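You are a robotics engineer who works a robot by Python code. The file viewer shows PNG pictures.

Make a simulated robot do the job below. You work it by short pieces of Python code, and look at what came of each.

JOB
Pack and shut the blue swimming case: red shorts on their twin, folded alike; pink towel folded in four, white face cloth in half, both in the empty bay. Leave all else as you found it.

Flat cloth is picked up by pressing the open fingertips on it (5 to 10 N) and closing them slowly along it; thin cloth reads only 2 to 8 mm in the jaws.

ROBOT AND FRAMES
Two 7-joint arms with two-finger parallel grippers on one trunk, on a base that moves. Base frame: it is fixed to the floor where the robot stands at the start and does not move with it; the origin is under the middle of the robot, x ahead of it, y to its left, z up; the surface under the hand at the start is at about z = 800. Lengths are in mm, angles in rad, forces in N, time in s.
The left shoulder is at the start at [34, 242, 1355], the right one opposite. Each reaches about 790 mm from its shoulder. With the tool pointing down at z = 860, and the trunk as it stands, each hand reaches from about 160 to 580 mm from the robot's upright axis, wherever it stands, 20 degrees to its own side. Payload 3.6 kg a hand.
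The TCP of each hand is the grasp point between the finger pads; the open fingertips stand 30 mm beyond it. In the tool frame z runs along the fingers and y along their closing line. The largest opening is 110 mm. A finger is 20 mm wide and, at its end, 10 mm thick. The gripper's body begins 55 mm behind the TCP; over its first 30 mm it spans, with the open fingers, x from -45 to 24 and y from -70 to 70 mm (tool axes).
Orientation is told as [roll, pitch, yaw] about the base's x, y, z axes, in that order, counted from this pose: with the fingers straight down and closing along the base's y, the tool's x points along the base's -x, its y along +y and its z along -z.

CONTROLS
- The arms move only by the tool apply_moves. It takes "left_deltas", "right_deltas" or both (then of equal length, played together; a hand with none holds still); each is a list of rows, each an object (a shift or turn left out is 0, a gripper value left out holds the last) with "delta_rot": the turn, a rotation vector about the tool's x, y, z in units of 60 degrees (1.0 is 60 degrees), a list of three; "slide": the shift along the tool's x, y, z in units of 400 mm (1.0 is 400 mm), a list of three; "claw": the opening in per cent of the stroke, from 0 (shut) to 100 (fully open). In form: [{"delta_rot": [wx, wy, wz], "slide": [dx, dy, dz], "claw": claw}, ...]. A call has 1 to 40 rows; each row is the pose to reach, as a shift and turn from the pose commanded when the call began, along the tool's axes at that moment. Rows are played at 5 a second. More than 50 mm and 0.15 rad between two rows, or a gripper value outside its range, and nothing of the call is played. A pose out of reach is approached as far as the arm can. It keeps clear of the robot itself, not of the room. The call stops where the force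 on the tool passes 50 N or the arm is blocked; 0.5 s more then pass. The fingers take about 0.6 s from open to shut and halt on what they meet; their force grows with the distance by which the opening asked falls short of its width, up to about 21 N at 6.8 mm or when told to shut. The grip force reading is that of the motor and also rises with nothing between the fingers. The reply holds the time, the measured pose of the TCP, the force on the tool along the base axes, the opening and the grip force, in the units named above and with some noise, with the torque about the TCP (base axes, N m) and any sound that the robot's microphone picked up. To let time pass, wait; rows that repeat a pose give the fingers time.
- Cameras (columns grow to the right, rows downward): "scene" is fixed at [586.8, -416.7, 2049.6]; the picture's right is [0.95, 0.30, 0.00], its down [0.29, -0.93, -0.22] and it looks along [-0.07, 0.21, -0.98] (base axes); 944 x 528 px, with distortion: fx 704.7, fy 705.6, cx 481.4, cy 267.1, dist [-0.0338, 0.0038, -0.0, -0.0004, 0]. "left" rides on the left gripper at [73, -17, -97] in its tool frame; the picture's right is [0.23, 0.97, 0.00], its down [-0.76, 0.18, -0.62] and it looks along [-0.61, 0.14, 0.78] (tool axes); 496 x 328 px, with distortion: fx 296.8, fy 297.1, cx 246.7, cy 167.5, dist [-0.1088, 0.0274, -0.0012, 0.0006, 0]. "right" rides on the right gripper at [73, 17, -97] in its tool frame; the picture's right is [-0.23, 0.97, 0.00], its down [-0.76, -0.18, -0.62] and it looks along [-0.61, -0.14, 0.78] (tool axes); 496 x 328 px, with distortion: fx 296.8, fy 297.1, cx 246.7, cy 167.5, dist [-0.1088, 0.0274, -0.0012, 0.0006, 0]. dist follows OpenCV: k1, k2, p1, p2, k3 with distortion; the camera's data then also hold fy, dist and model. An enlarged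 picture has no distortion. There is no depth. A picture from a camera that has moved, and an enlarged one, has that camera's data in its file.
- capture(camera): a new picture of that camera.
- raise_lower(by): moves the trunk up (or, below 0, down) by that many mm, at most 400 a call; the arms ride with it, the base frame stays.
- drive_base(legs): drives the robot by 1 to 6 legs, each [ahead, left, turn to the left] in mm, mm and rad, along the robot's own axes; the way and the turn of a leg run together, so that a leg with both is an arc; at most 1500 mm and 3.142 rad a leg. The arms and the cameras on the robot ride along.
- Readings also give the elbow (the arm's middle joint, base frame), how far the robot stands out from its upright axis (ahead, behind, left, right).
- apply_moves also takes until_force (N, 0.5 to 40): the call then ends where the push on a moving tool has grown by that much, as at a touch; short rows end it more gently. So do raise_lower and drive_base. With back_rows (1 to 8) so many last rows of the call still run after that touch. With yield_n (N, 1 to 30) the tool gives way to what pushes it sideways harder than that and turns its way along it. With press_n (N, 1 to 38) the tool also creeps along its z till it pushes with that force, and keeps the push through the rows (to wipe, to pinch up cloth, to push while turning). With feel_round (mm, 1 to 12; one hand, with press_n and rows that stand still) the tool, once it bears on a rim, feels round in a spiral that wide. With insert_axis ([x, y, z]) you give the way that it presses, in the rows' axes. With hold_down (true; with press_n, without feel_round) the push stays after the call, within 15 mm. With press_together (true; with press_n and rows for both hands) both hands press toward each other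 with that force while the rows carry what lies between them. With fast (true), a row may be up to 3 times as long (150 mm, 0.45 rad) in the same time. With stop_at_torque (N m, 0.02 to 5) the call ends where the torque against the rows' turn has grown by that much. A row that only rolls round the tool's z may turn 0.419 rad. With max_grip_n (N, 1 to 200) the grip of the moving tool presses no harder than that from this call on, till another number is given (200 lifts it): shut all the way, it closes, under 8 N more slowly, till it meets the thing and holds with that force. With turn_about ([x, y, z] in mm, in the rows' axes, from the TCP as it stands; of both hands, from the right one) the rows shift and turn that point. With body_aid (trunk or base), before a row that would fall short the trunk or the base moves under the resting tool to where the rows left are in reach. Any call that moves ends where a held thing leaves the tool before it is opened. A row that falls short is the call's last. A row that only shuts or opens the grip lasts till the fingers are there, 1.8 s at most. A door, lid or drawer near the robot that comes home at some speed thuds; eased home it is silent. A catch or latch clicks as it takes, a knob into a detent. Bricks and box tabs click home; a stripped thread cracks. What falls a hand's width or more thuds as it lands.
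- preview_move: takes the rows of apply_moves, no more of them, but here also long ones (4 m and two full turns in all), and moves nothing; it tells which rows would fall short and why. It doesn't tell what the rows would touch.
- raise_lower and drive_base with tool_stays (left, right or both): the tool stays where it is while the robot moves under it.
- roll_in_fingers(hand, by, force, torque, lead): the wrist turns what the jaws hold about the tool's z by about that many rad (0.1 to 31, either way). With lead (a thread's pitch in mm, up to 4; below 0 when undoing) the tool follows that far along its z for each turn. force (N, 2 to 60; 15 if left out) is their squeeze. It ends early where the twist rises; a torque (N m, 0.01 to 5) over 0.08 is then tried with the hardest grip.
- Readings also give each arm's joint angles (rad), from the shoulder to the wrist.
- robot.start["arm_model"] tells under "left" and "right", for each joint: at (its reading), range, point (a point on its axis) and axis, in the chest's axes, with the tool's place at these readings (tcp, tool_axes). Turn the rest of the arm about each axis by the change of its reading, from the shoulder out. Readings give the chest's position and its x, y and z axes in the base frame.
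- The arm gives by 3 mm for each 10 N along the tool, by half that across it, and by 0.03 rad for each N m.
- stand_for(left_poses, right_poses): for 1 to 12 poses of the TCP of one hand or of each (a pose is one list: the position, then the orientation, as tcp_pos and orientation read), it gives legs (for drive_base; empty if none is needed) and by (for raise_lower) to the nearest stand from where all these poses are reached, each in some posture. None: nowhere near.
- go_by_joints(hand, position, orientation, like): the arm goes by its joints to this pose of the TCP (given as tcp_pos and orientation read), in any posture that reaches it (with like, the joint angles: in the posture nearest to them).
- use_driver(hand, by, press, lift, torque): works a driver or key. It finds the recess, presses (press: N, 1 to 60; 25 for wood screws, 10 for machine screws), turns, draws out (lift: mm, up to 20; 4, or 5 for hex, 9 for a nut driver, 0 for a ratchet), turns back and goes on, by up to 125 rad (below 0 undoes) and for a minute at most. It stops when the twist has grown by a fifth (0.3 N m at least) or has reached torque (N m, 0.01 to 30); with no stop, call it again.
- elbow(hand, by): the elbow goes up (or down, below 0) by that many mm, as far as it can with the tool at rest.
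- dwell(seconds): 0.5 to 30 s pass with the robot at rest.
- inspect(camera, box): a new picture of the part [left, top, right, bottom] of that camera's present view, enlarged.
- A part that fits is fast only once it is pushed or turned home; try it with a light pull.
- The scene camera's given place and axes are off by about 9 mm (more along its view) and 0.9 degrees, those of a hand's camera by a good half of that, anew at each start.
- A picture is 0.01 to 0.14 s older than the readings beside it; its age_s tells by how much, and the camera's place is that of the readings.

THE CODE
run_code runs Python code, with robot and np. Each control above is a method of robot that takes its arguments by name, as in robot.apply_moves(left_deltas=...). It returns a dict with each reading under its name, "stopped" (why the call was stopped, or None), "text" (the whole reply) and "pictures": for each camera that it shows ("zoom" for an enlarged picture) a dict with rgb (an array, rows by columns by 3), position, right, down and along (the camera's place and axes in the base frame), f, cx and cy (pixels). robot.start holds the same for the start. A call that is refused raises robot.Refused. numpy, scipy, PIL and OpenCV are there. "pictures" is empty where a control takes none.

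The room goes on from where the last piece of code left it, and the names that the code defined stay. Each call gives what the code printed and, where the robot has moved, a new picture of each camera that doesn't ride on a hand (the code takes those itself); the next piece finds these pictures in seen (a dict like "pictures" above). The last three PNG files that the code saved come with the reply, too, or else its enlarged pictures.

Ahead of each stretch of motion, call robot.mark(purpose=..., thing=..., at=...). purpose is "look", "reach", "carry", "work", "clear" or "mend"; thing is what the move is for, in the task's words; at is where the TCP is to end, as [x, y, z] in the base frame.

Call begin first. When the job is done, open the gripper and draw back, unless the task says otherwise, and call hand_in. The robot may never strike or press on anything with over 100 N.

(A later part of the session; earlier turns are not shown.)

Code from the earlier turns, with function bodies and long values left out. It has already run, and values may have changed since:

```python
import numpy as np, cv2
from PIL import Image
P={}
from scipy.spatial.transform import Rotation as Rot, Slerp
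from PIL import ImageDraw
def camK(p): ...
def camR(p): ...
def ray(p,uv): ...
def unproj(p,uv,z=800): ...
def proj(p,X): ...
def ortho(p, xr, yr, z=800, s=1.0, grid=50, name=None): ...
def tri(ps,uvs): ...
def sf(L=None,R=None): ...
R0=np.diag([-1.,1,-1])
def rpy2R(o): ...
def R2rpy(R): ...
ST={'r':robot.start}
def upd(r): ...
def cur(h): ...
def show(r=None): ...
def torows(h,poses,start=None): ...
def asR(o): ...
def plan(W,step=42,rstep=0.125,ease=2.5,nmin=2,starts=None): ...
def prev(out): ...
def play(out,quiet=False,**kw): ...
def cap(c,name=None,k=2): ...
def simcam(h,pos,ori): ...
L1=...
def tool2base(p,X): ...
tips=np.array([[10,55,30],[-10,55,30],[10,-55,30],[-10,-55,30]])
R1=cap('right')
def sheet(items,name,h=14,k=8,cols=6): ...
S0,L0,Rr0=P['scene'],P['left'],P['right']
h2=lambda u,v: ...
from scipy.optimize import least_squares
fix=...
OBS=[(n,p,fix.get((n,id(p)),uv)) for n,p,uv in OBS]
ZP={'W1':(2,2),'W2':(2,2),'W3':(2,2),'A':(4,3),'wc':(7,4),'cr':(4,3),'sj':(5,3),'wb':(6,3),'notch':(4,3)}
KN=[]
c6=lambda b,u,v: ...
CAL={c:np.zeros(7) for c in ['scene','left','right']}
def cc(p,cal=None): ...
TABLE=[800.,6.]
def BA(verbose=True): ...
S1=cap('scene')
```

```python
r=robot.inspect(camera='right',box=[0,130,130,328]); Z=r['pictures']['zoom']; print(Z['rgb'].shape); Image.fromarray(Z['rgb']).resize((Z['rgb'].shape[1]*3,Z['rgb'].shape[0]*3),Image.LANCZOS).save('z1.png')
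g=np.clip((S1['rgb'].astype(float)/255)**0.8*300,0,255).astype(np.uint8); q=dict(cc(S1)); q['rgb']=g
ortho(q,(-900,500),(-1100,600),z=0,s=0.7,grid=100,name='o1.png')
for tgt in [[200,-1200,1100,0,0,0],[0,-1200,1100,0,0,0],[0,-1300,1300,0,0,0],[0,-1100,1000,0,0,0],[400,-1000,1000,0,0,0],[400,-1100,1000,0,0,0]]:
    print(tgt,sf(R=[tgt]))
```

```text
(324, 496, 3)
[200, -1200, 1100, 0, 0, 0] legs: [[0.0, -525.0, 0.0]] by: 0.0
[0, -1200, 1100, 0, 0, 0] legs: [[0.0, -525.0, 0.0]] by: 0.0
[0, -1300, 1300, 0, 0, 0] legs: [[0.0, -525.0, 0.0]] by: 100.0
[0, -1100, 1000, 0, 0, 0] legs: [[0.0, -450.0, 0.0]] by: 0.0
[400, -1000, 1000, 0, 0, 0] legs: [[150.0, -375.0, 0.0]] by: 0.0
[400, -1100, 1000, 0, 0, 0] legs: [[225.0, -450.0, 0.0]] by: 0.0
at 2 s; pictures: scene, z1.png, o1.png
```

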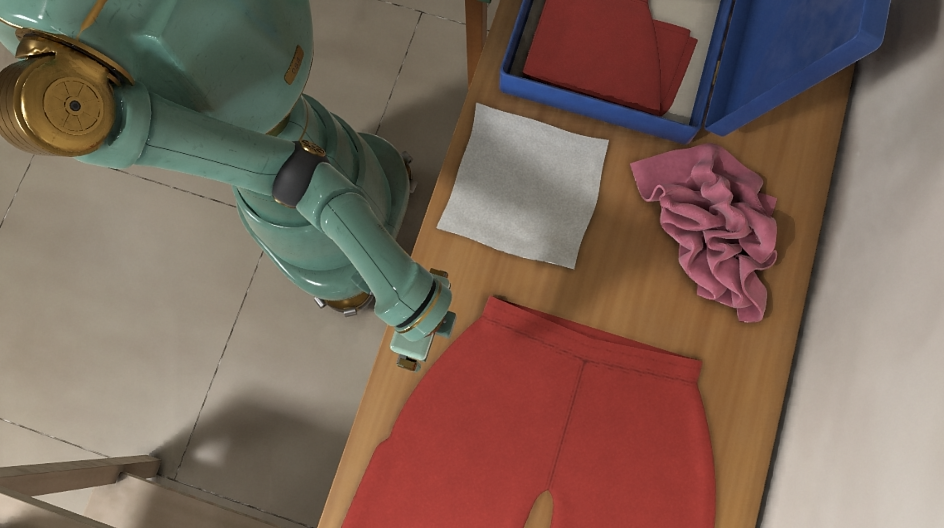

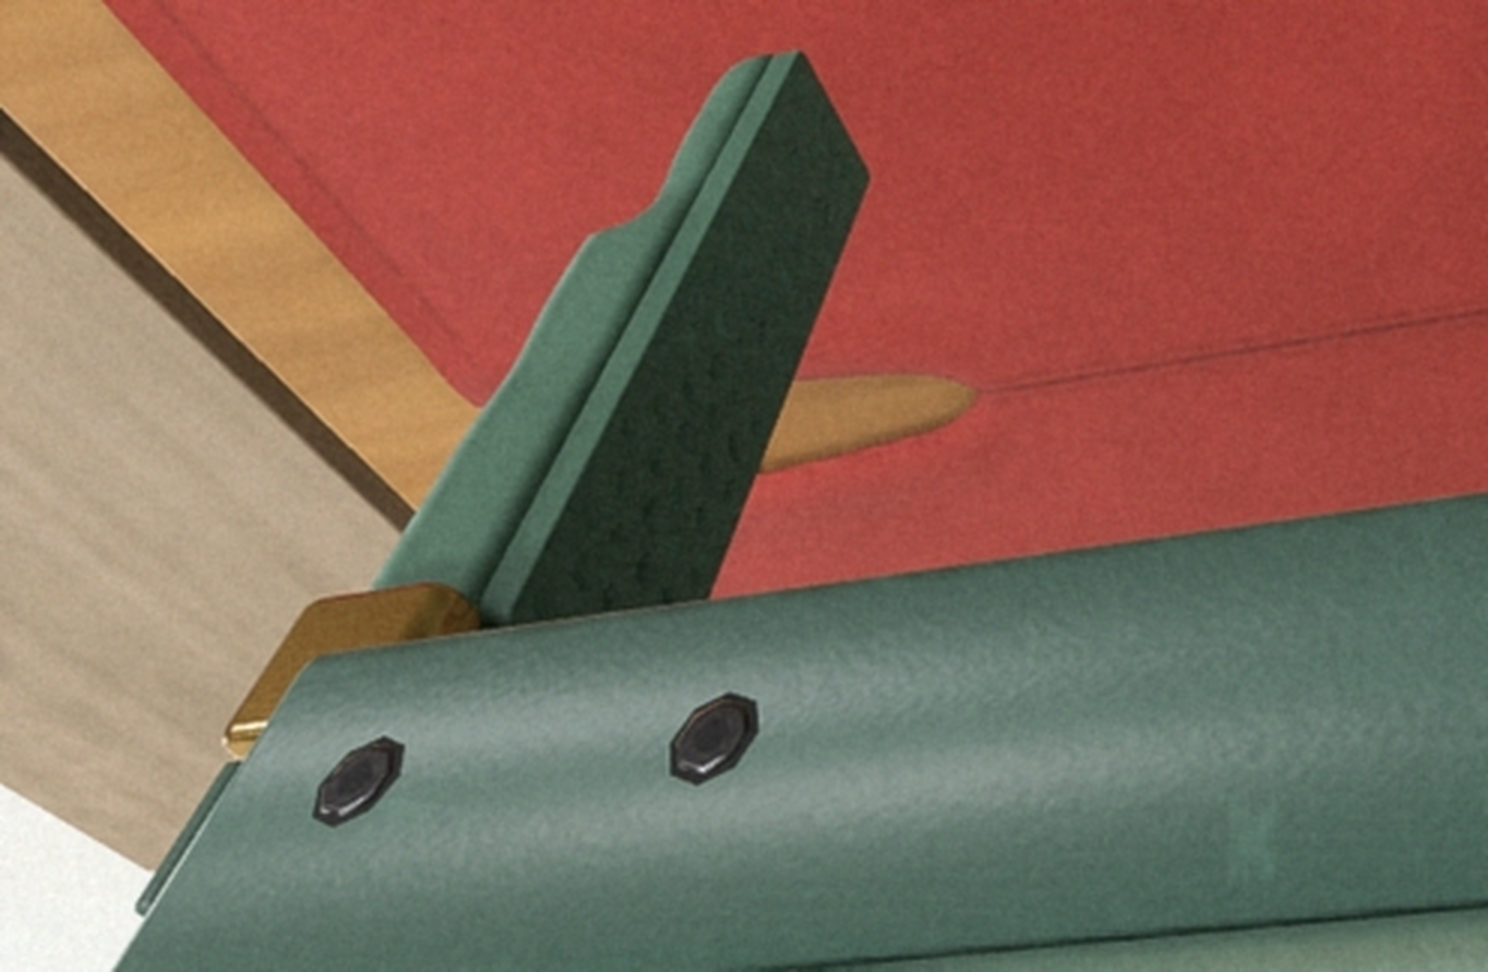

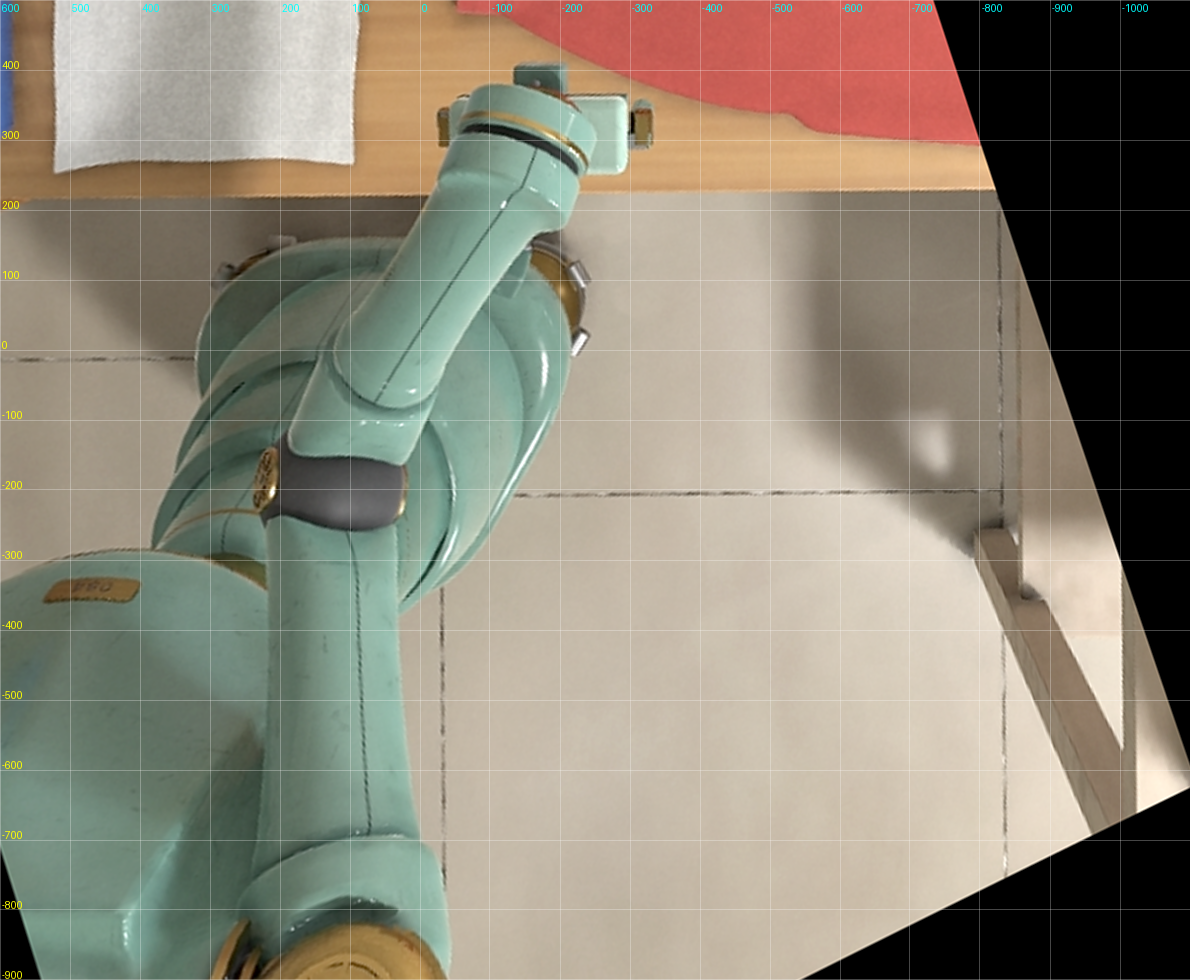

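```python
def ori(yaw=0,fwd=0,left=0):
    # yaw about z first, then fingers lean toward +x by fwd, toward +y by left (rad)
    return Rot.from_rotvec([left,-fwd,0]).as_matrix()@Rot.from_rotvec([0,0,yaw]).as_matrix()@R0
def tip2tcp(tip,R): return np.array(tip,float)-30*asR(R)[:,2]
def drive_to(x,y,th,**kw):
    bx,by,bt=ST['r']['robot x, y, heading']; d=Rot.from_rotvec([0,0,-bt]).apply([x-bx,y-by,0]); dth=th-bt
    if abs(dth)>1e-3:
        d=Rot.from_rotvec([0,0,-dth/2]).apply(d)*(dth/2)/np.sin(dth/2)
    r=upd(robot.drive_base(legs=[[float(d[0]),float(d[1]),float(dth)]],**kw)); show(r); return r
robot.mark(purpose='reach',thing='red shorts',at=[437,-655,835])
drive_to(150,-300,0)
gL=np.array([559,-215,835.]); gR=np.array([437,-655,835.])
o=plan({'left':[(gL+[0,0,250],ori(-np.pi/2),46)],'right':[(gR+[0,0,250],ori(np.pi/2),46)]}); prev(o)
R2=cap('right','r.png')
```

```text
t 4.8 stopped: None base [140.8, -302.4, -0.008] chest [161.6, -302.6, 1355.0]
  left [535.1, 34.3, 1170.4] [0.0, -0.119, 0.338] F [0.0, -0.2, 0.0] open 110.0 grip 0.1 elbow [310.1, 212.0, 1268.0] q [0.848, 1.124, -0.644, 2.133, 2.192, -2.37, 2.035]
  right [603.2, -614.4, 1045.5] [0.0, -0.009, -0.009] F [0.3, -0.2, 0.1] open 110.0 grip 0.1 elbow [374.9, -475.1, 1120.0] q [0.651, -0.274, 0.513, 1.682, 1.283, 2.859, 1.246]
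17 rows; right hand would fall short: row 2, 3, 4, 5, 6, 7, 8, 9, 10, 11, 12, 13, 14, 15, 16, 17 (row 2: the arm would meet the robot's body; short by 7.0 mm and 0.07 rad; another posture of the arm reaches the last pose; with body_aid the robot looks for a place from which the rows are in reach)
at 5 s; pictures: scene, r.png
```

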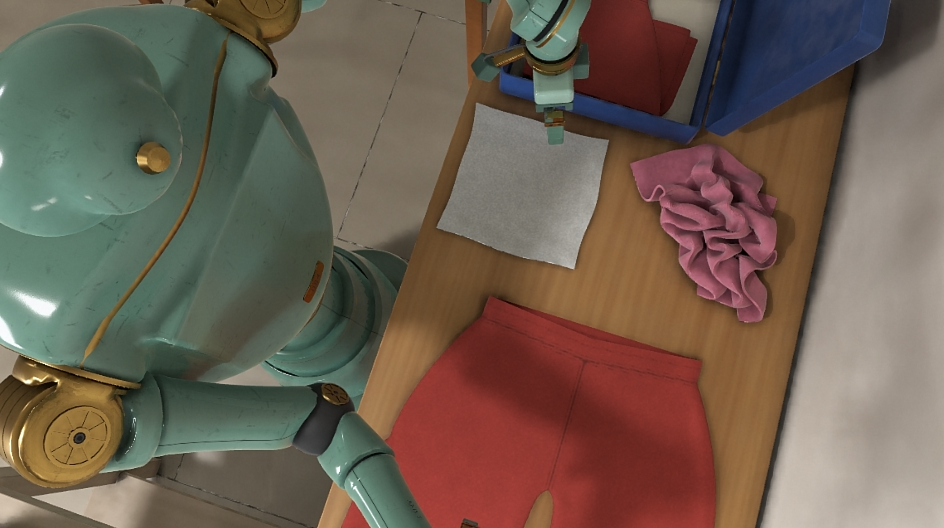

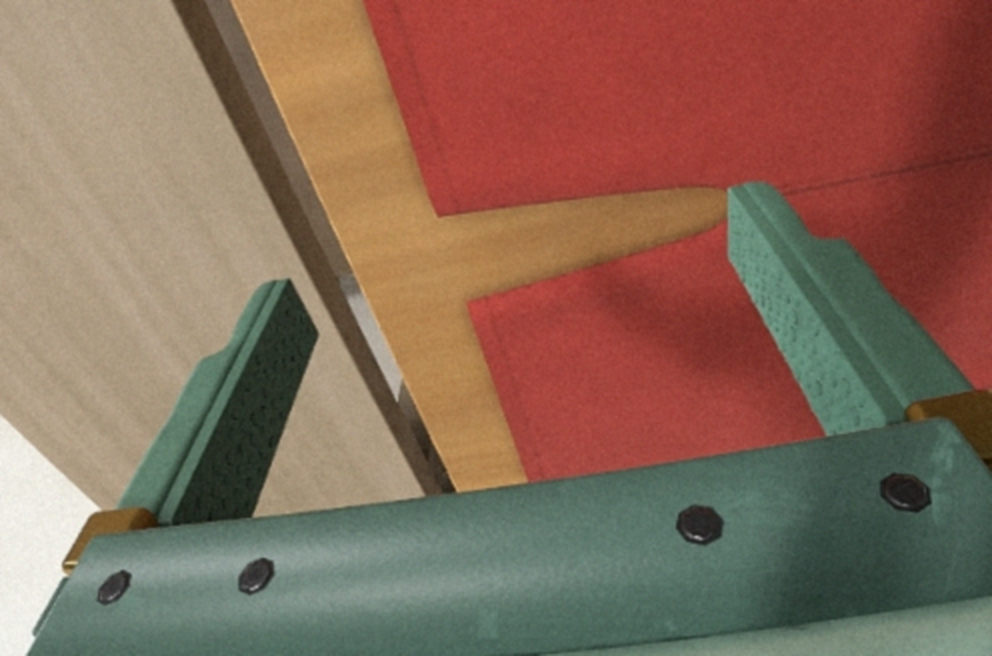

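```python
AM=robot.start['arm_model']
def chest(r=None):
    r=r or ST['r']; return np.array(r['chest position'],float),np.array(r['chest axes'],float).T
def _rv(a,t):
    K=np.array([[0,-a[2],a[1]],[a[2],0,-a[0]],[-a[1],a[0],0]]); return np.eye(3)+np.sin(t)*K+(1-np.cos(t))*K@K
_AX={h:[np.array(a)/np.linalg.norm(a) for a in AM[h]['axis']] for h in AM}
def fk(h,q,ch=None):
    m=AM[h]; R=np.eye(3); t=np.zeros(3); pts=[]; axs=[]
    for i in range(7):
        p=np.array(m['point'][i]); pts.append(R@p+t); axs.append(R@_AX[h][i])
        Ri=_rv(_AX[h][i],q[i]-m['at'][i]); t=R@(p-Ri@p)+t; R=R@Ri
    c,C=ch or chest()
    return c+C@(R@np.array(m['tcp'])+t), C@R@np.array(m['tool_axes']).T, c+np.array(pts)@C.T, np.array(axs)@C.T
def ik(h,pos,R,q0,ch=None,it=80):
    q=np.array(q0,float); lo,hi=np.array(AM[h]['range']).T
    for _ in range(it):
        p,Rq,pts,axs=fk(h,q,ch); e=np.r_[(np.array(pos)-p)/300,Rot.from_matrix(R@Rq.T).as_rotvec()]
        if np.linalg.norm(e)<5e-4: break
        J=np.vstack([np.cross(axs,p-pts).T/300,axs.T])
        dq=J.T@np.linalg.solve(J@J.T+1e-3*np.eye(6),e)
        act=((q>=hi-1e-6)&(dq>0))|((q<=lo+1e-6)&(dq<0))
        if act.any():
            J[:,act]=0; dq=J.T@np.linalg.solve(J@J.T+1e-3*np.eye(6),e)
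        q=np.clip(q+dq*min(1,0.4/np.abs(dq).max()),lo,hi)
    return q,np.linalg.norm(e),pts[3]
def allik(h,pos,R,ch=None,n=40,seed=0):
    rng=np.random.default_rng(seed); lo,hi=np.array(AM[h]['range']).T; out=[]
    for _ in range(n):
        q,e,el=ik(h,pos,R,rng.uniform(lo,hi),ch)
        if e<2e-3: out.append((q,el))
    return out
for h in ['left','right']:
    p,R,pts,_=fk(h,ST['r'][h+'_joint angles']); print(h,p,R2rpy(R).round(3).tolist(),pts[3],cur(h)[0])
for z in [760,780,800,820]:
    print(z,unproj(cc(Rr0),[h2(0,345),h2(120,485)],z=z)[:,1],unproj(cc(R2),[h2(190,35),h2(420,490)],z=z)[:,1], 'back',unproj(cc(Rr0),[h2(0,595)],z=z)[:,1],unproj(cc(R2),[h2(0,413)],z=z)[:,1])
print('inner hems',unproj(cc(R2),[h2(438,216),h2(468,302),h2(362,0),h2(528,480)],z=804))
for q,el in sorted(allik('right',gR+[0,0,250],ori(np.pi/2)),key=lambda a:(a[0][5]>0,a[1][1])): print(q.round(2).tolist(),el)
S2=cap('scene')
L2=cap('left')
sheet([('ftip',S2,proj(cc(S2),tool2base(L2,[[0,-64,30]]))[0])],'z1.png',cols=1,h=20)
```

```text
left [ 534.4   34.3 1170.5] [0.0, -0.12, 0.337] [ 310.1  211.9 1267.7] [ 535.1   34.3 1170.4]
right [ 602.8 -614.6 1045.6] [0.0, -0.009, -0.008] [ 375.2 -475.2 1119.9] [ 603.2 -614.4 1045.5]
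760 [-802.5 -816. ] [-796.9 -795.9] back [-1188.1] [-1179.]
780 [-775.8 -788.6] [-786.6 -785.6] back [-1141.3] [-1148.6]
800 [-749.2 -761.3] [-776.2 -775.3] back [-1094.5] [-1118.2]
820 [-722.6 -733.9] [-765.8 -764.9] back [-1047.7] [-1087.8]
inner hems [[ 686.7 -674.4  804. ]
 [ 755.5 -673.3  804. ]
 [ 557.5 -677.1  804. ]
 [ 960.6 -672.   804. ]]
[-1.15, 1.7, 0.85, 2.33, 1.82, -1.54, -0.23] [ 241.8 -851.4 1359.6]
[0.1, 1.21, -0.2, 2.33, 1.96, -2.14, -0.06] [ 212.5 -834.4 1240.3]
[0.05, 1.01, -0.04, 2.33, 2.1, -2.5, 0.09] [ 207.4 -807.5 1186.4]
[0.05, 0.87, 0.03, 2.33, 2.33, -2.86, 0.33] [ 207.8 -782.7 1152.8]
[-1.15, 1.7, 0.86, 2.33, -2.22, 1.54, 2.01] [ 241.7 -851.4 1359.5]
[-1.15, 1.7, 0.86, 2.33, -2.22, 1.54, 2.01] [ 241.8 -851.4 1359.6]
[2.24, 1.4, -2.57, 2.33, -2.18, 1.46, 2.05] [ 247.7 -849.4 1375.9]
[-0.84, 1.76, 0.51, 2.33, -2.16, 1.44, 2.07] [ 249.7 -848.6 1381.2]
[0.23, 1.34, -0.39, 2.33, -2.5, 1.94, 1.75] [ 219.1 -845.6 1277.6]
[0.08, 1.16, -0.15, 2.33, -2.74, 2.23, 1.53] [ 210.6 -828.5 1225.9]
[0.07, 1.13, -0.12, 2.33, -2.79, 2.28, 1.48] [ 209.7 -824.8 1217.7]
[0.06, 1.08, -0.09, 2.33, -2.86, 2.36, 1.41] [ 208.5 -818.6 1205.4]
[-0.6, 2.57, -0.16, 2.33, -1.56, 0.4, 2.42] [ 355.3 -719.8 1545.1]
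[2.24, -0.22, 2.57, 2.33, 1.4, 0.67, -0.39] [ 442.6 -495.5 1516.5]
[2.1, -0.4, 2.4, 2.33, 1.39, 0.96, -0.46] [ 451.2 -444.5 1473.2]
at 5 s; pictures: z1.png
```

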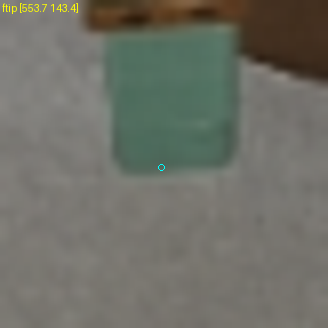

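```python
for name,W in [('direct+90',[(gR+[0,0,40],ori(np.pi/2),46)]),
               ('direct-90',[(gR+[0,0,40],ori(-np.pi/2),46)]),
               ('direct0',[(gR+[0,0,40],ori(0),46)]),
               ('via low',[([580,-640,940],ori(0.5),80),([500,-655,890],ori(1.2),60),(gR+[0,0,25],ori(np.pi/2),46)]),
               ('via low2',[([590,-600,900],ori(0.6),80),([520,-620,880],ori(1.2),60),(gR+[0,0,25],ori(np.pi/2),46)]),
               ]:
    print(name); prev(plan({'right':W}))
for q,el in sorted(allik('right',gR,ori(np.pi/2)),key=lambda a:(a[0][5]>0,a[1][1])): print(q.round(2).tolist(),el)
print()
for q,el in sorted(allik('right',cur('right')[0],cur('right')[1]),key=lambda a:(a[0][5]>0,a[1][1])): print(q.round(2).tolist(),el)
```

```text
direct+90
15 rows; every row is in reach
direct-90
15 rows; right hand would fall short: row 12, 13, 14, 15 (row 12: the arm would meet the robot's body; short by 17.0 mm and 0.105 rad; another posture of the arm reaches the last pose; with body_aid the robot looks for a place from which the rows are in reach)
direct0
8 rows; every row is in reach
via low
15 rows; every row is in reach
via low2
15 rows; every row is in reach
[0.08, 0.91, -0.69, 1.74, 1.16, -1.42, -0.59] [ 207.6 -780.1 1149.7]
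[-0.16, 0.35, 0.02, 1.74, 0.94, -1.87, -0.95] [ 149.8 -652.8 1061.7]
[-0.15, 0.25, 0.11, 1.74, 0.88, -1.91, -1.03] [ 150.4 -625.4 1053. ]
[-0.07, -0.04, 0.39, 1.74, 0.65, -1.98, -1.32] [ 170.7 -542.7 1041.1]
[1.4, -0.21, 2.57, 1.74, -0.77, -0.75, 2.95] [ 475.7 -497.6 1264.9]
[1.39, -0.21, 2.56, 1.74, -0.77, -0.75, 2.95] [ 475.5 -497.  1264.5]
[1.37, -0.24, 2.52, 1.74, -0.75, -0.8, 3.0] [ 472.  -487.8 1258.7]
[1.37, -0.24, 2.52, 1.74, -0.75, -0.8, 3.0] [ 472.  -487.6 1258.7]
[0.73, 1.08, -1.61, 1.74, -2.51, 1.04, 2.19] [ 286.9 -806.6 1220.7]
[1.36, 0.89, -2.5, 1.74, -2.35, 0.63, 2.68] [ 375.  -777.4 1279.9]
[0.05, 0.89, -0.64, 1.74, -2.82, 1.45, 1.71] [ 202.7 -775.9 1144.4]
[0.03, 0.87, -0.61, 1.74, -2.84, 1.46, 1.68] [ 199.7 -773.3 1141.2]
[1.4, 0.86, -2.57, 1.74, -2.35, 0.59, 2.74] [ 383.2 -771.7 1284.4]
[0.02, 0.86, -0.59, 1.74, -2.85, 1.47, 1.67] [ 197.8 -771.5 1139.1]
[0.02, 0.86, -0.59, 1.74, -2.85, 1.47, 1.67] [ 197.6 -771.3 1138.9]
[0.01, 0.85, -0.57, 1.74, -2.86, 1.48, 1.66] [ 195.8 -769.5 1136.9]
[-0.03, -0.14, 0.49, 1.74, 2.41, 1.97, 0.41] [ 184.  -515.4 1042.4]
[1.39, -0.22, 2.55, 1.74, 1.98, 0.77, -0.57] [ 474.3 -493.6 1262.4]
[0.18, -0.39, 0.85, 1.74, 2.19, 1.86, 0.13] [ 240.2 -446.1 1063.1]
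[0.18, -0.39, 0.85, 1.74, 2.19, 1.86, 0.13] [ 240.7 -445.7 1063.4]

[0.77, 0.78, -0.73, 1.68, 1.79, -2.2, 1.37] [ 350.1 -751.7 1193.1]
[1.98, 0.71, -2.55, 1.68, 2.1, -0.97, 0.99] [ 416.8 -737.1 1421.7]
[-1.15, 2.44, 0.58, 1.68, 2.11, -0.96, 0.98] [ 417.7 -735.3 1423.7]
[-1.12, 2.48, 0.51, 1.68, 2.15, -0.9, 0.94] [ 421.6 -726.7 1432.7]
[0.59, 0.54, -0.35, 1.68, 1.8, -2.64, 1.49] [ 342.9 -698.6 1136.1]
[0.67, -0.31, 0.56, 1.68, 0.59, -2.77, 0.57] [ 378.5 -465.9 1125.7]
[1.99, -0.32, 2.57, 1.68, -1.76, -0.84, -0.76] [ 468.3 -463.  1443.3]
[0.7, -0.34, 0.61, 1.68, 0.46, -2.68, 0.45] [ 382.  -456.2 1132.5]
[1.96, -0.37, 2.5, 1.68, -1.68, -0.9, -0.77] [ 467.5 -451.3 1433.7]
[1.1, 0.93, -1.24, 1.68, -2.46, 1.82, -3.0] [ 364.6 -779.  1260.5]
[1.1, 0.93, -1.24, 1.68, -2.46, 1.82, -3.0] [ 364.6 -779.  1260.5]
[1.88, 0.8, -2.36, 1.68, -1.73, 1.12, -2.69] [ 406.5 -756.  1396. ]
[0.79, 0.8, -0.78, 1.68, -2.85, 2.16, 3.0] [ 351.3 -755.7 1199.7]
[0.79, 0.8, -0.77, 1.68, -2.86, 2.17, 2.99] [ 351.  -754.8 1198.2]
[-1.07, 2.57, 0.39, 1.68, -1.31, 0.79, -2.71] [ 429.5 -707.1 1449.2]
[0.65, -0.27, 0.51, 1.68, 1.28, 2.86, 1.25] [ 375.2 -475.9 1119.7]
[0.65, -0.27, 0.51, 1.68, 1.28, 2.86, 1.25] [ 375.2 -475.8 1119.7]
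[1.99, -0.32, 2.57, 1.68, 0.94, 0.84, 1.94] [ 468.3 -463.1 1443.3]
[1.93, -0.4, 2.46, 1.68, 1.02, 0.95, 1.86] [ 466.8 -443.5 1426.5]
at 5 s; pictures: scene
```

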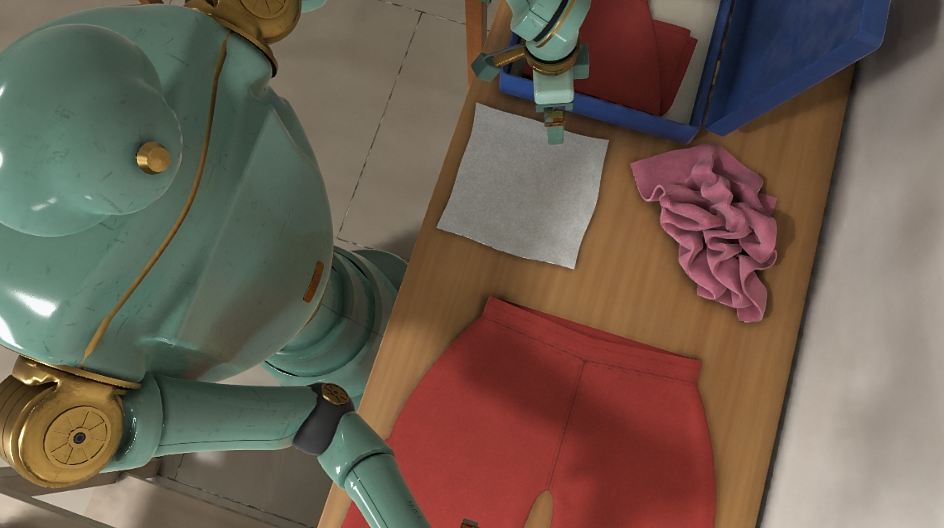

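```python
def prevlong(W):
    r=robot.preview_move(**{h+'_deltas':torows(h,[(np.array(p,float),asR(R),None) for p,R in w]) for h,w in W.items()}); print(r['text']); return r
oR=ori(np.pi/2); oL=ori(-np.pi/2)
prevlong({'right':[(gR+[0,0,40],oR),(gR,oR),([400,-655,930],oR),([390,-655,1030],oR),([400,-655,1090],oR),([500,-655,1100],oR),([620,-655,1050],oR)]})
prevlong({'left':[(gL+[0,0,40],oL),(gL,oL),([480,-215,900],oL),([440,-215,960],oL),([430,-215,990],oL),([500,-215,1000],oL),([570,-215,970],oL)]})
prevlong({'left':[(gL+[0,0,40],oL),(gL,oL),([480,-215,880],oL),([400,-215,900],oL),([360,-215,920],oL),([320,-215,920],oL)]})
def trace(h,poses,q,ch=None):
    for p,R in poses:
        q,e,el=ik(h,p,asR(R),q,ch); print(np.round(p),q.round(2).tolist(),el,'%.4f'%e)
    return q
q=trace('right',[(gR+[0,0,60],oR),(gR,oR),([400,-655,930],oR),([390,-655,1030],oR),([400,-655,1090],oR),([500,-655,1100],oR),([620,-655,1050],oR)],[0.0,0.7,-0.4,1.8,1.2,-1.7,-0.6])
```

```text
right hand would fall short: row 5, 6 (row 5: joint 5, 6 at its end (1 is at the shoulder); short by 11.0 mm and 0.0 rad; another posture of the arm reaches the last pose; with body_aid the robot looks for a place from which the rows are in reach)
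every row is in reach
left hand would fall short: row 6 (row 6: the arm would meet the robot's body; short by 9.0 mm and 0.0 rad; another posture of the arm reaches the last pose; with body_aid the robot looks for a place from which the rows are in reach)
[ 437. -655.  895.] [-0.09, 0.84, -0.34, 1.94, 1.27, -1.76, -0.54] [ 176.9 -770.8 1137.6] 0.0003
[ 437. -655.  835.] [-0.08, 0.73, -0.37, 1.74, 1.1, -1.61, -0.7] [ 175.7 -743.9 1112.6] 0.0003
[ 400 -655  930] [-0.26, 0.94, -0.23, 2.14, 1.32, -1.79, -0.44] [ 149.5 -792.8 1165.6] 0.0000
[ 390 -655 1030] [-0.32, 1.19, -0.03, 2.4, 1.65, -1.91, -0.2] [ 162.8 -833.8 1235. ] 0.0000
[ 400 -655 1090] [-0.26, 1.35, 0.07, 2.45, 1.89, -1.94, -0.11] [ 185.6 -849.7 1283.6] 0.0004
[ 500 -655 1100] [0.5, 1.1, -0.46, 2.12, 2.07, -2.3, -0.02] [ 268.2 -816.8 1227.6] 0.0000
[ 620 -655 1050] [0.69, 0.68, -0.47, 1.56, 1.77, -2.4, -0.3] [ 349.8 -732.6 1170.9] 0.0003
at 5 s; pictures: scene
```

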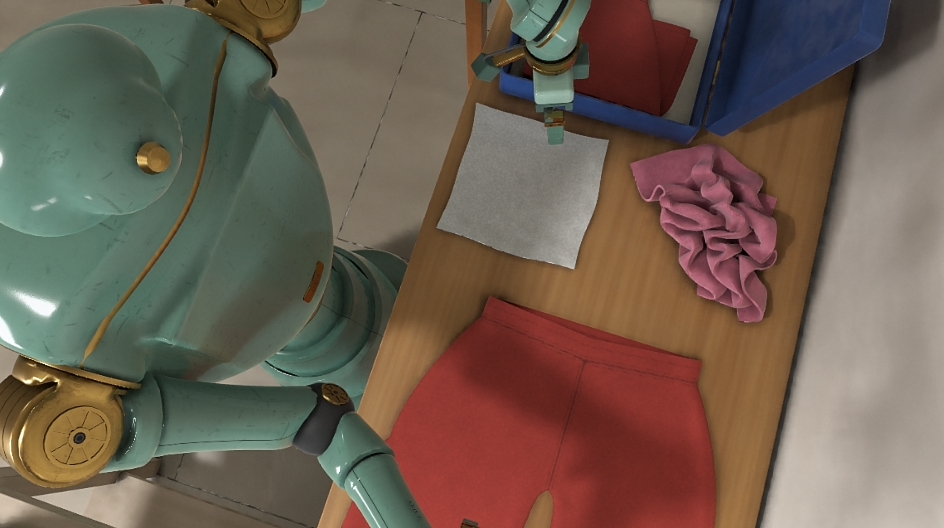

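```python
tgt=np.array([445,-660,930.])
q1,e,el=ik('right',tgt,oR,[0.0,0.7,-0.25,1.9,1.2,-1.9,-0.6]); print(q1.round(2).tolist(),e,el)
q0=np.array(ST['r']['right_joint angles'])
for s in np.linspace(0,1,11):
    p,R,pts,_=fk('right',q0+(q1-q0)*s); print(round(s,1),p,R[:,2].round(2).tolist(),'elbow',pts[3],'wrist',pts[5])
```

```text
[-0.11, 0.78, -0.18, 2.0, 1.37, -1.99, -0.5] 0.00014788668844852823 [ 173.2 -759.5 1126.5]
0.0 [ 602.8 -614.6 1045.6] [0.01, 0.0, -1.0] elbow [ 375.2 -475.2 1119.9] wrist [ 601.  -614.7 1235.6]
0.1 [ 568.2 -728.7 1065.2] [-0.11, -0.51, -0.85] elbow [ 360.2 -505.7 1101.6] wrist [ 588.3 -632.  1227.5]
0.2 [ 558.8 -812.6 1131.6] [-0.09, -0.88, -0.46] elbow [ 342.2 -536.4 1086.9] wrist [ 575.4 -645.  1219.6]
0.3 [ 579.  -843.3 1216.8] [0.09, -1.0, 0.03] elbow [ 321.6 -567.2 1076.2] wrist [ 562.5 -654.1 1211.2]
0.4 [ 621.2 -815.3 1284.2] [0.38, -0.82, 0.43] elbow [ 299.3 -597.6 1069.9] wrist [ 549.3 -659.8 1201.9]
0.5 [ 666.7 -742.8 1303.3] [0.69, -0.42, 0.59] elbow [ 276.1 -627.5 1068.2] wrist [ 535.7 -662.8 1191.2]
0.6 [ 692.  -654.9 1262. ] [0.9, 0.05, 0.44] elbow [ 252.7 -656.6 1071.1] wrist [ 521.2 -663.8 1179.1]
0.7 [ 678.5 -585.4 1171.8] [0.91, 0.41, 0.03] elbow [ 230.  -684.6 1078.7] wrist [ 505.3 -663.3 1165.6]
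0.8 [ 622.  -560.3 1063.2] [0.71, 0.54, -0.46] elbow [ 208.7 -711.3 1090.7] wrist [ 487.6 -662.1 1150.8]
0.9 [ 535.4 -588.8  973.2] [0.36, 0.38, -0.85] elbow [ 189.5 -736.3 1106.8] wrist [ 467.6 -660.9 1135.4]
1.0 [ 445. -660.  930.] [0.0, -0.0, -1.0] elbow [ 173.2 -759.5 1126.5] wrist [ 445.  -660.1 1120. ]
at 5 s; pictures: none, as the robot has not moved
```

```python
robot.mark(purpose='reach',thing='red shorts',at=[437,-655,835])
r=upd(robot.go_by_joints(hand='right',position=tgt.tolist(),orientation=[0,0,np.pi/2],like=q1.tolist())); show(r)
o=plan({'left':[([555,-150,990],ori(-1.05),60),(gL+[0,0,35],oL,46)],'right':[([441,-657,900],oR,70),(gR+[0,0,35],oR,46)]}); r=prev(o)
if 'every row' in r['text']:
    play(o)
    La=cap('left','l.png'); Ra=cap('right','r.png')
```

```text
t 10.6 stopped: None base [140.6, -302.1, -0.007] chest [161.1, -301.6, 1355.1]
  left [534.5, 35.5, 1170.2] [0.0, -0.119, 0.338] F [0.1, 0.0, -0.1] open 110.0 grip 0.1 elbow [309.8, 212.8, 1268.0] q [0.848, 1.124, -0.644, 2.133, 2.192, -2.37, 2.035]
  right [444.6, -659.2, 930.0] [0.002, 0.0, 1.571] F [0.1, -0.1, 0.2] open 110.0 grip 0.0 elbow [169.0, -749.1, 1118.1] q [-0.117, 0.733, -0.141, 2.004, 1.368, -2.035, -0.511]
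17 rows; every row is in reach
t 14.3 stopped: None base [140.6, -302.1, -0.007] chest [161.2, -301.8, 1355.0]
  left [559.3, -215.5, 870.1] [-0.002, -0.002, -1.575] F [0.0, -0.2, 0.0] open 45.6 grip 0.0 elbow [347.9, -20.2, 1091.1] q [0.539, 0.206, -0.897, 1.365, 1.114, -1.883, -0.178]
  right [437.7, -655.8, 869.4] [0.004, -0.004, 1.57] F [0.2, -0.1, 0.2] open 45.8 grip 0.0 elbow [159.9, -725.0, 1099.8] q [-0.141, 0.641, -0.18, 1.848, 1.162, -1.838, -0.691]
  > left joints allow a turn about the tool's z of: [2.967, -2.443]
  > right joints allow a turn about the tool's z of: [2.967, -2.443]
at 14 s; pictures: scene, l.png, r.png
```

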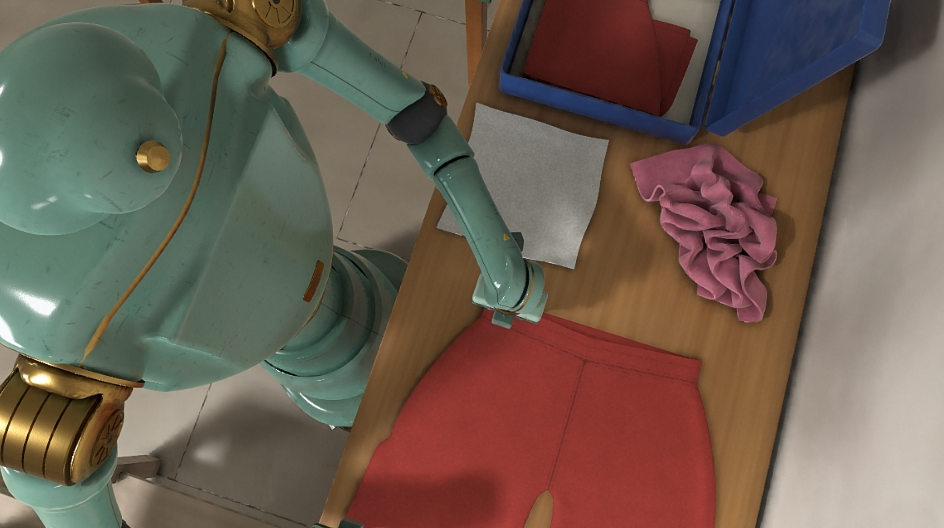

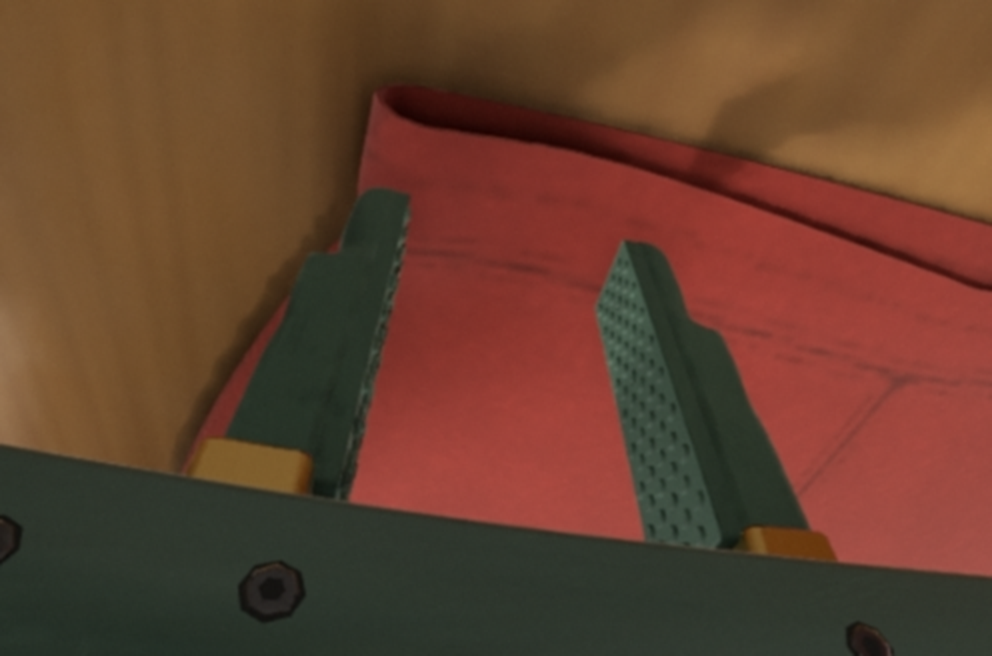

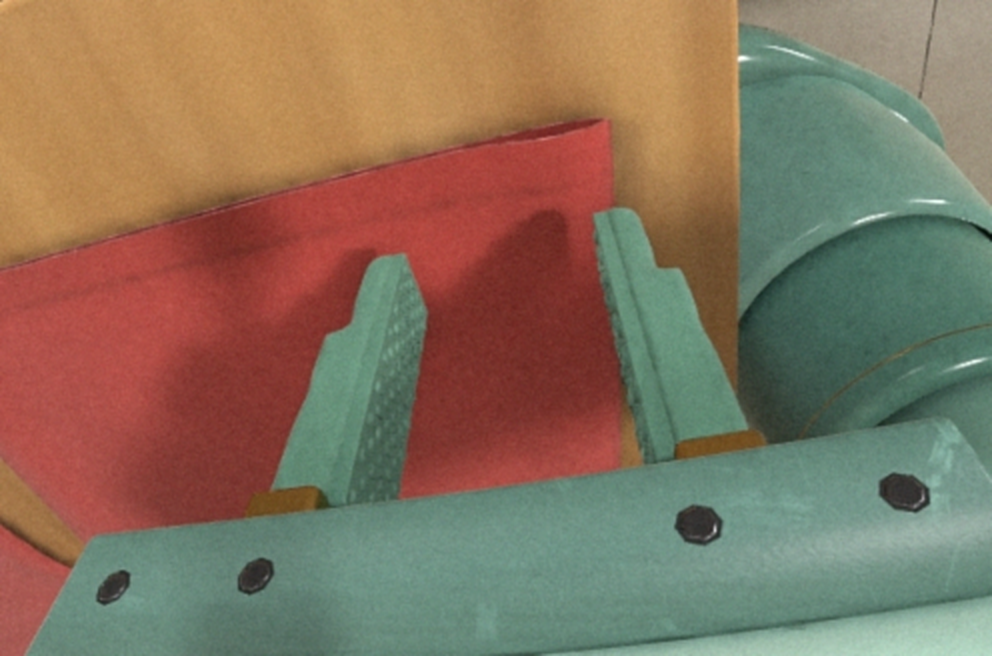

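```python
print('waist',unproj(cc(La),[h2(373,95),h2(358,190),h2(430,126),h2(620,163)],z=808), 'sj',unproj(cc(La),[h2(902,380)],z=803))
print('hem',unproj(cc(Ra),[h2(609,120),h2(612,200),h2(0,270)],z=802))
print('table edge',unproj(cc(Ra),[h2(738,20),h2(738,350)],z=800))
print(tri([cc(La),cc(S0),cc(Rr0)],[h2(373,95),h2(981,592),(357.8,67.6)]))
```

```text
waist [[ 521.6 -198.3  808. ]
 [ 520.4 -224.1  808. ]
 [ 536.4 -203.   808. ]
 [ 585.4 -201.6  808. ]] sj [[ 715.8 -255.2  803. ]]
hem [[ 404.2 -672.2  802. ]
 [ 406.2 -647.6  802. ]
 [ 614.6 -672.1  802. ]]
table edge [[ 367.5 -691.   800. ]
 [ 366.2 -576.   800. ]]
(array([ 524.2, -196.8,  813.2]), [np.float64(1.880483706703631), np.float64(1.9202381708497231), np.float64(0.2787229830857504)])
at 14 s; pictures: none, as the robot has not moved
```

```python
def pinch(hs,press=7,wait=5,dw=6,**kw):
    rows={}
    w0=max(ST['r'][h+'_opening'] for h in hs); n=int(np.ceil(w0/dw))
    for h in hs:
        w=ST['r'][h+'_opening']
        rows[h+'_deltas']=[{} for _ in range(wait)]+[{'claw':float(max(0,w*(1-(i+1)/n))/110*100)} for i in range(n)]+[{'claw':0}]
    r=upd(robot.apply_moves(press_n=press,**rows,**kw)); show(r); return r
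gL=np.array([555,-216,835.]); gR=np.array([437,-655,835.])
play(plan({'left':[(gL,oL,None)],'right':[(gR,oR,None)]}))
r=pinch(['left','right'])
Lb=cap('left','l.png'); Rb=cap('right','r.png')
```

```text
t 15.4 stopped: None base [140.6, -302.1, -0.007] chest [161.1, -301.7, 1355.1]
  left [554.9, -216.3, 835.4] [0.002, 0.0, -1.567] F [0.2, 0.1, 0.3] open 45.6 grip 0.0 elbow [343.9, -27.8, 1088.1] q [0.525, 0.182, -0.929, 1.253, 1.026, -1.735, -0.257]
  right [437.2, -655.2, 835.1] [-0.007, 0.004, 1.569] F [-0.5, -0.2, 1.0] open 45.8 grip 0.1 elbow [161.0, -714.9, 1093.0] q [-0.134, 0.602, -0.218, 1.738, 1.051, -1.7, -0.782]
  > left joints allow a turn about the tool's z of: [2.793, -2.443]
  > right joints allow a turn about the tool's z of: [2.618, -2.443]
t 23.3 stopped: None base [140.6, -302.1, -0.007] chest [160.2, -301.4, 1355.1]
  left [555.8, -216.6, 832.7] [0.005, 0.0, -1.565] F [1.8, -0.5, 7.3] open 8.8 grip 21.0 elbow [343.9, -29.0, 1088.0] q [0.527, 0.176, -0.93, 1.237, 1.014, -1.716, -0.265]
  right [437.1, -654.8, 834.4] [-0.009, 0.004, 1.571] F [-1.5, 0.3, 7.0] open 5.7 grip 4.1 elbow [161.0, -714.9, 1093.0] q [-0.133, 0.602, -0.222, 1.737, 1.047, -1.693, -0.784]
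  > left joints allow a turn about the tool's z of: [2.793, -2.443]
  > right joints allow a turn about the tool's z of: [2.618, -2.443]
at 23 s; pictures: scene, l.png, r.png
```

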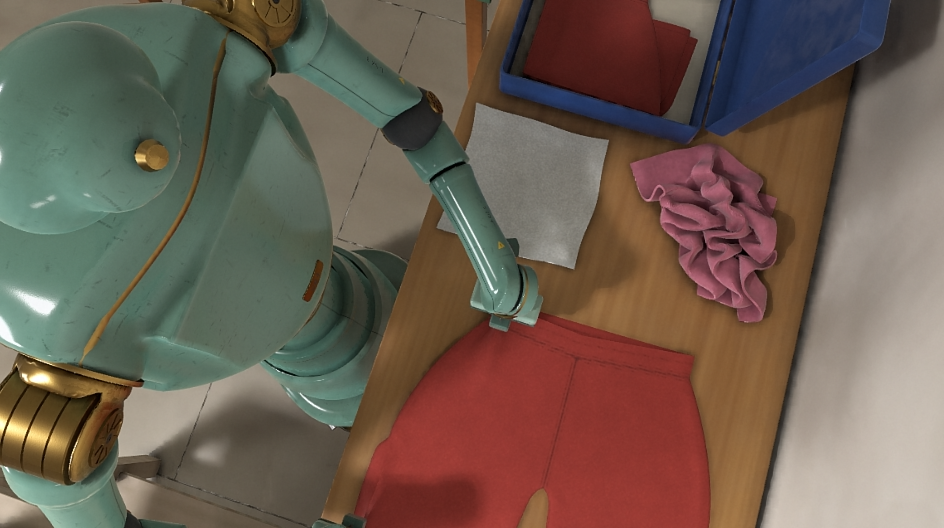

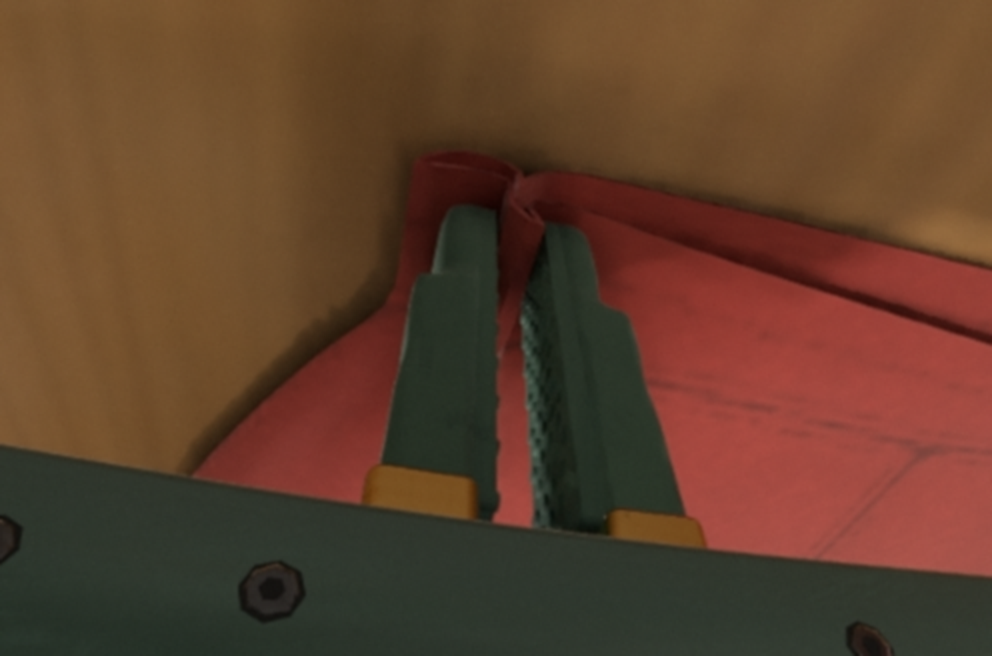

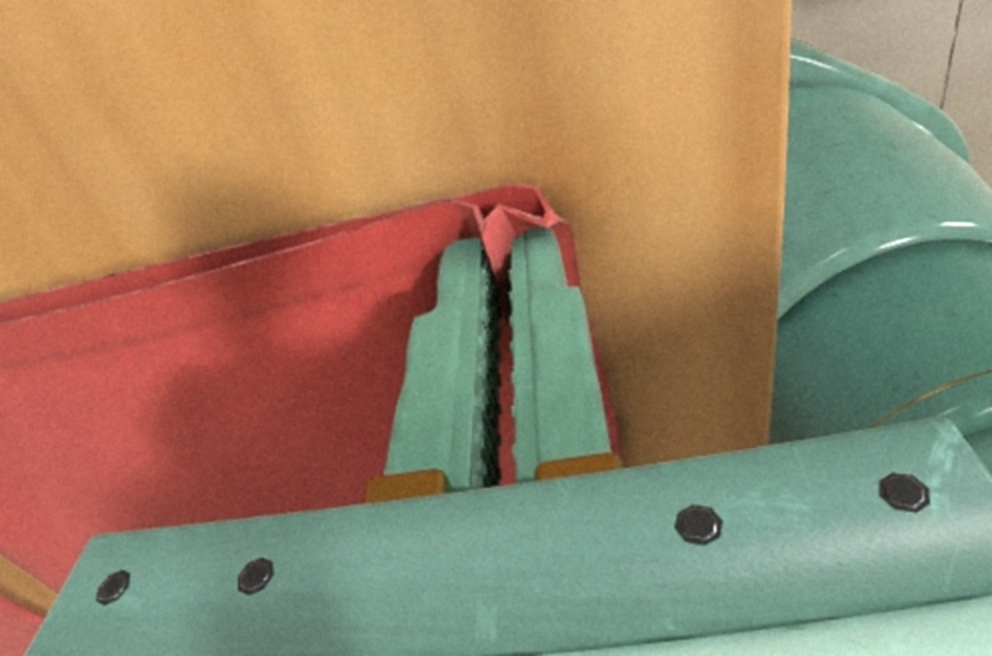

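```python
yL,yR=-216,-655
o=plan({'left':[([545,yL,850],oL,None),([492,yL,885],oL,None),([436,yL,957],oL,None)],
        'right':[([430,yR,862],oR,None),([385,yR,935],oR,None),([357,yR,1045],oR,None)]},step=28); r=prev(o)
if 'every row' in r['text']:
    robot.mark(purpose='work',thing='red shorts',at=[760,-655,840])
    play(o)
    S=cap('scene'); ortho(cc(S),(330,1100),(-750,100),z=803,s=1.2,name='o1.png'); cap('left','l.png'); cap('right','r.png')
```

```text
10 rows; every row is in reach
t 25.7 stopped: None base [140.6, -302.1, -0.007] chest [161.0, -301.9, 1354.9]
  left [435.5, -215.5, 954.9] [0.0, 0.002, -1.573] F [0.2, -0.8, -0.4] open 8.6 grip 19.7 elbow [292.9, 27.1, 1074.0] q [0.356, 0.36, -0.942, 2.046, 1.449, -2.459, 0.471]
  right [357.5, -655.0, 1043.0] [0.005, -0.002, 1.573] F [1.0, 0.5, -1.3] open 2.5 grip 21.1 elbow [120.0, -820.0, 1219.1] q [-0.548, 1.07, 0.236, 2.508, 1.707, -2.066, -0.18]
  > left joints allow a turn about the tool's z of: [3.491, -2.793]
  > right joints allow a turn about the tool's z of: [3.142, -2.967]
at 26 s; pictures: scene, o1.png, l.png, r.png
```

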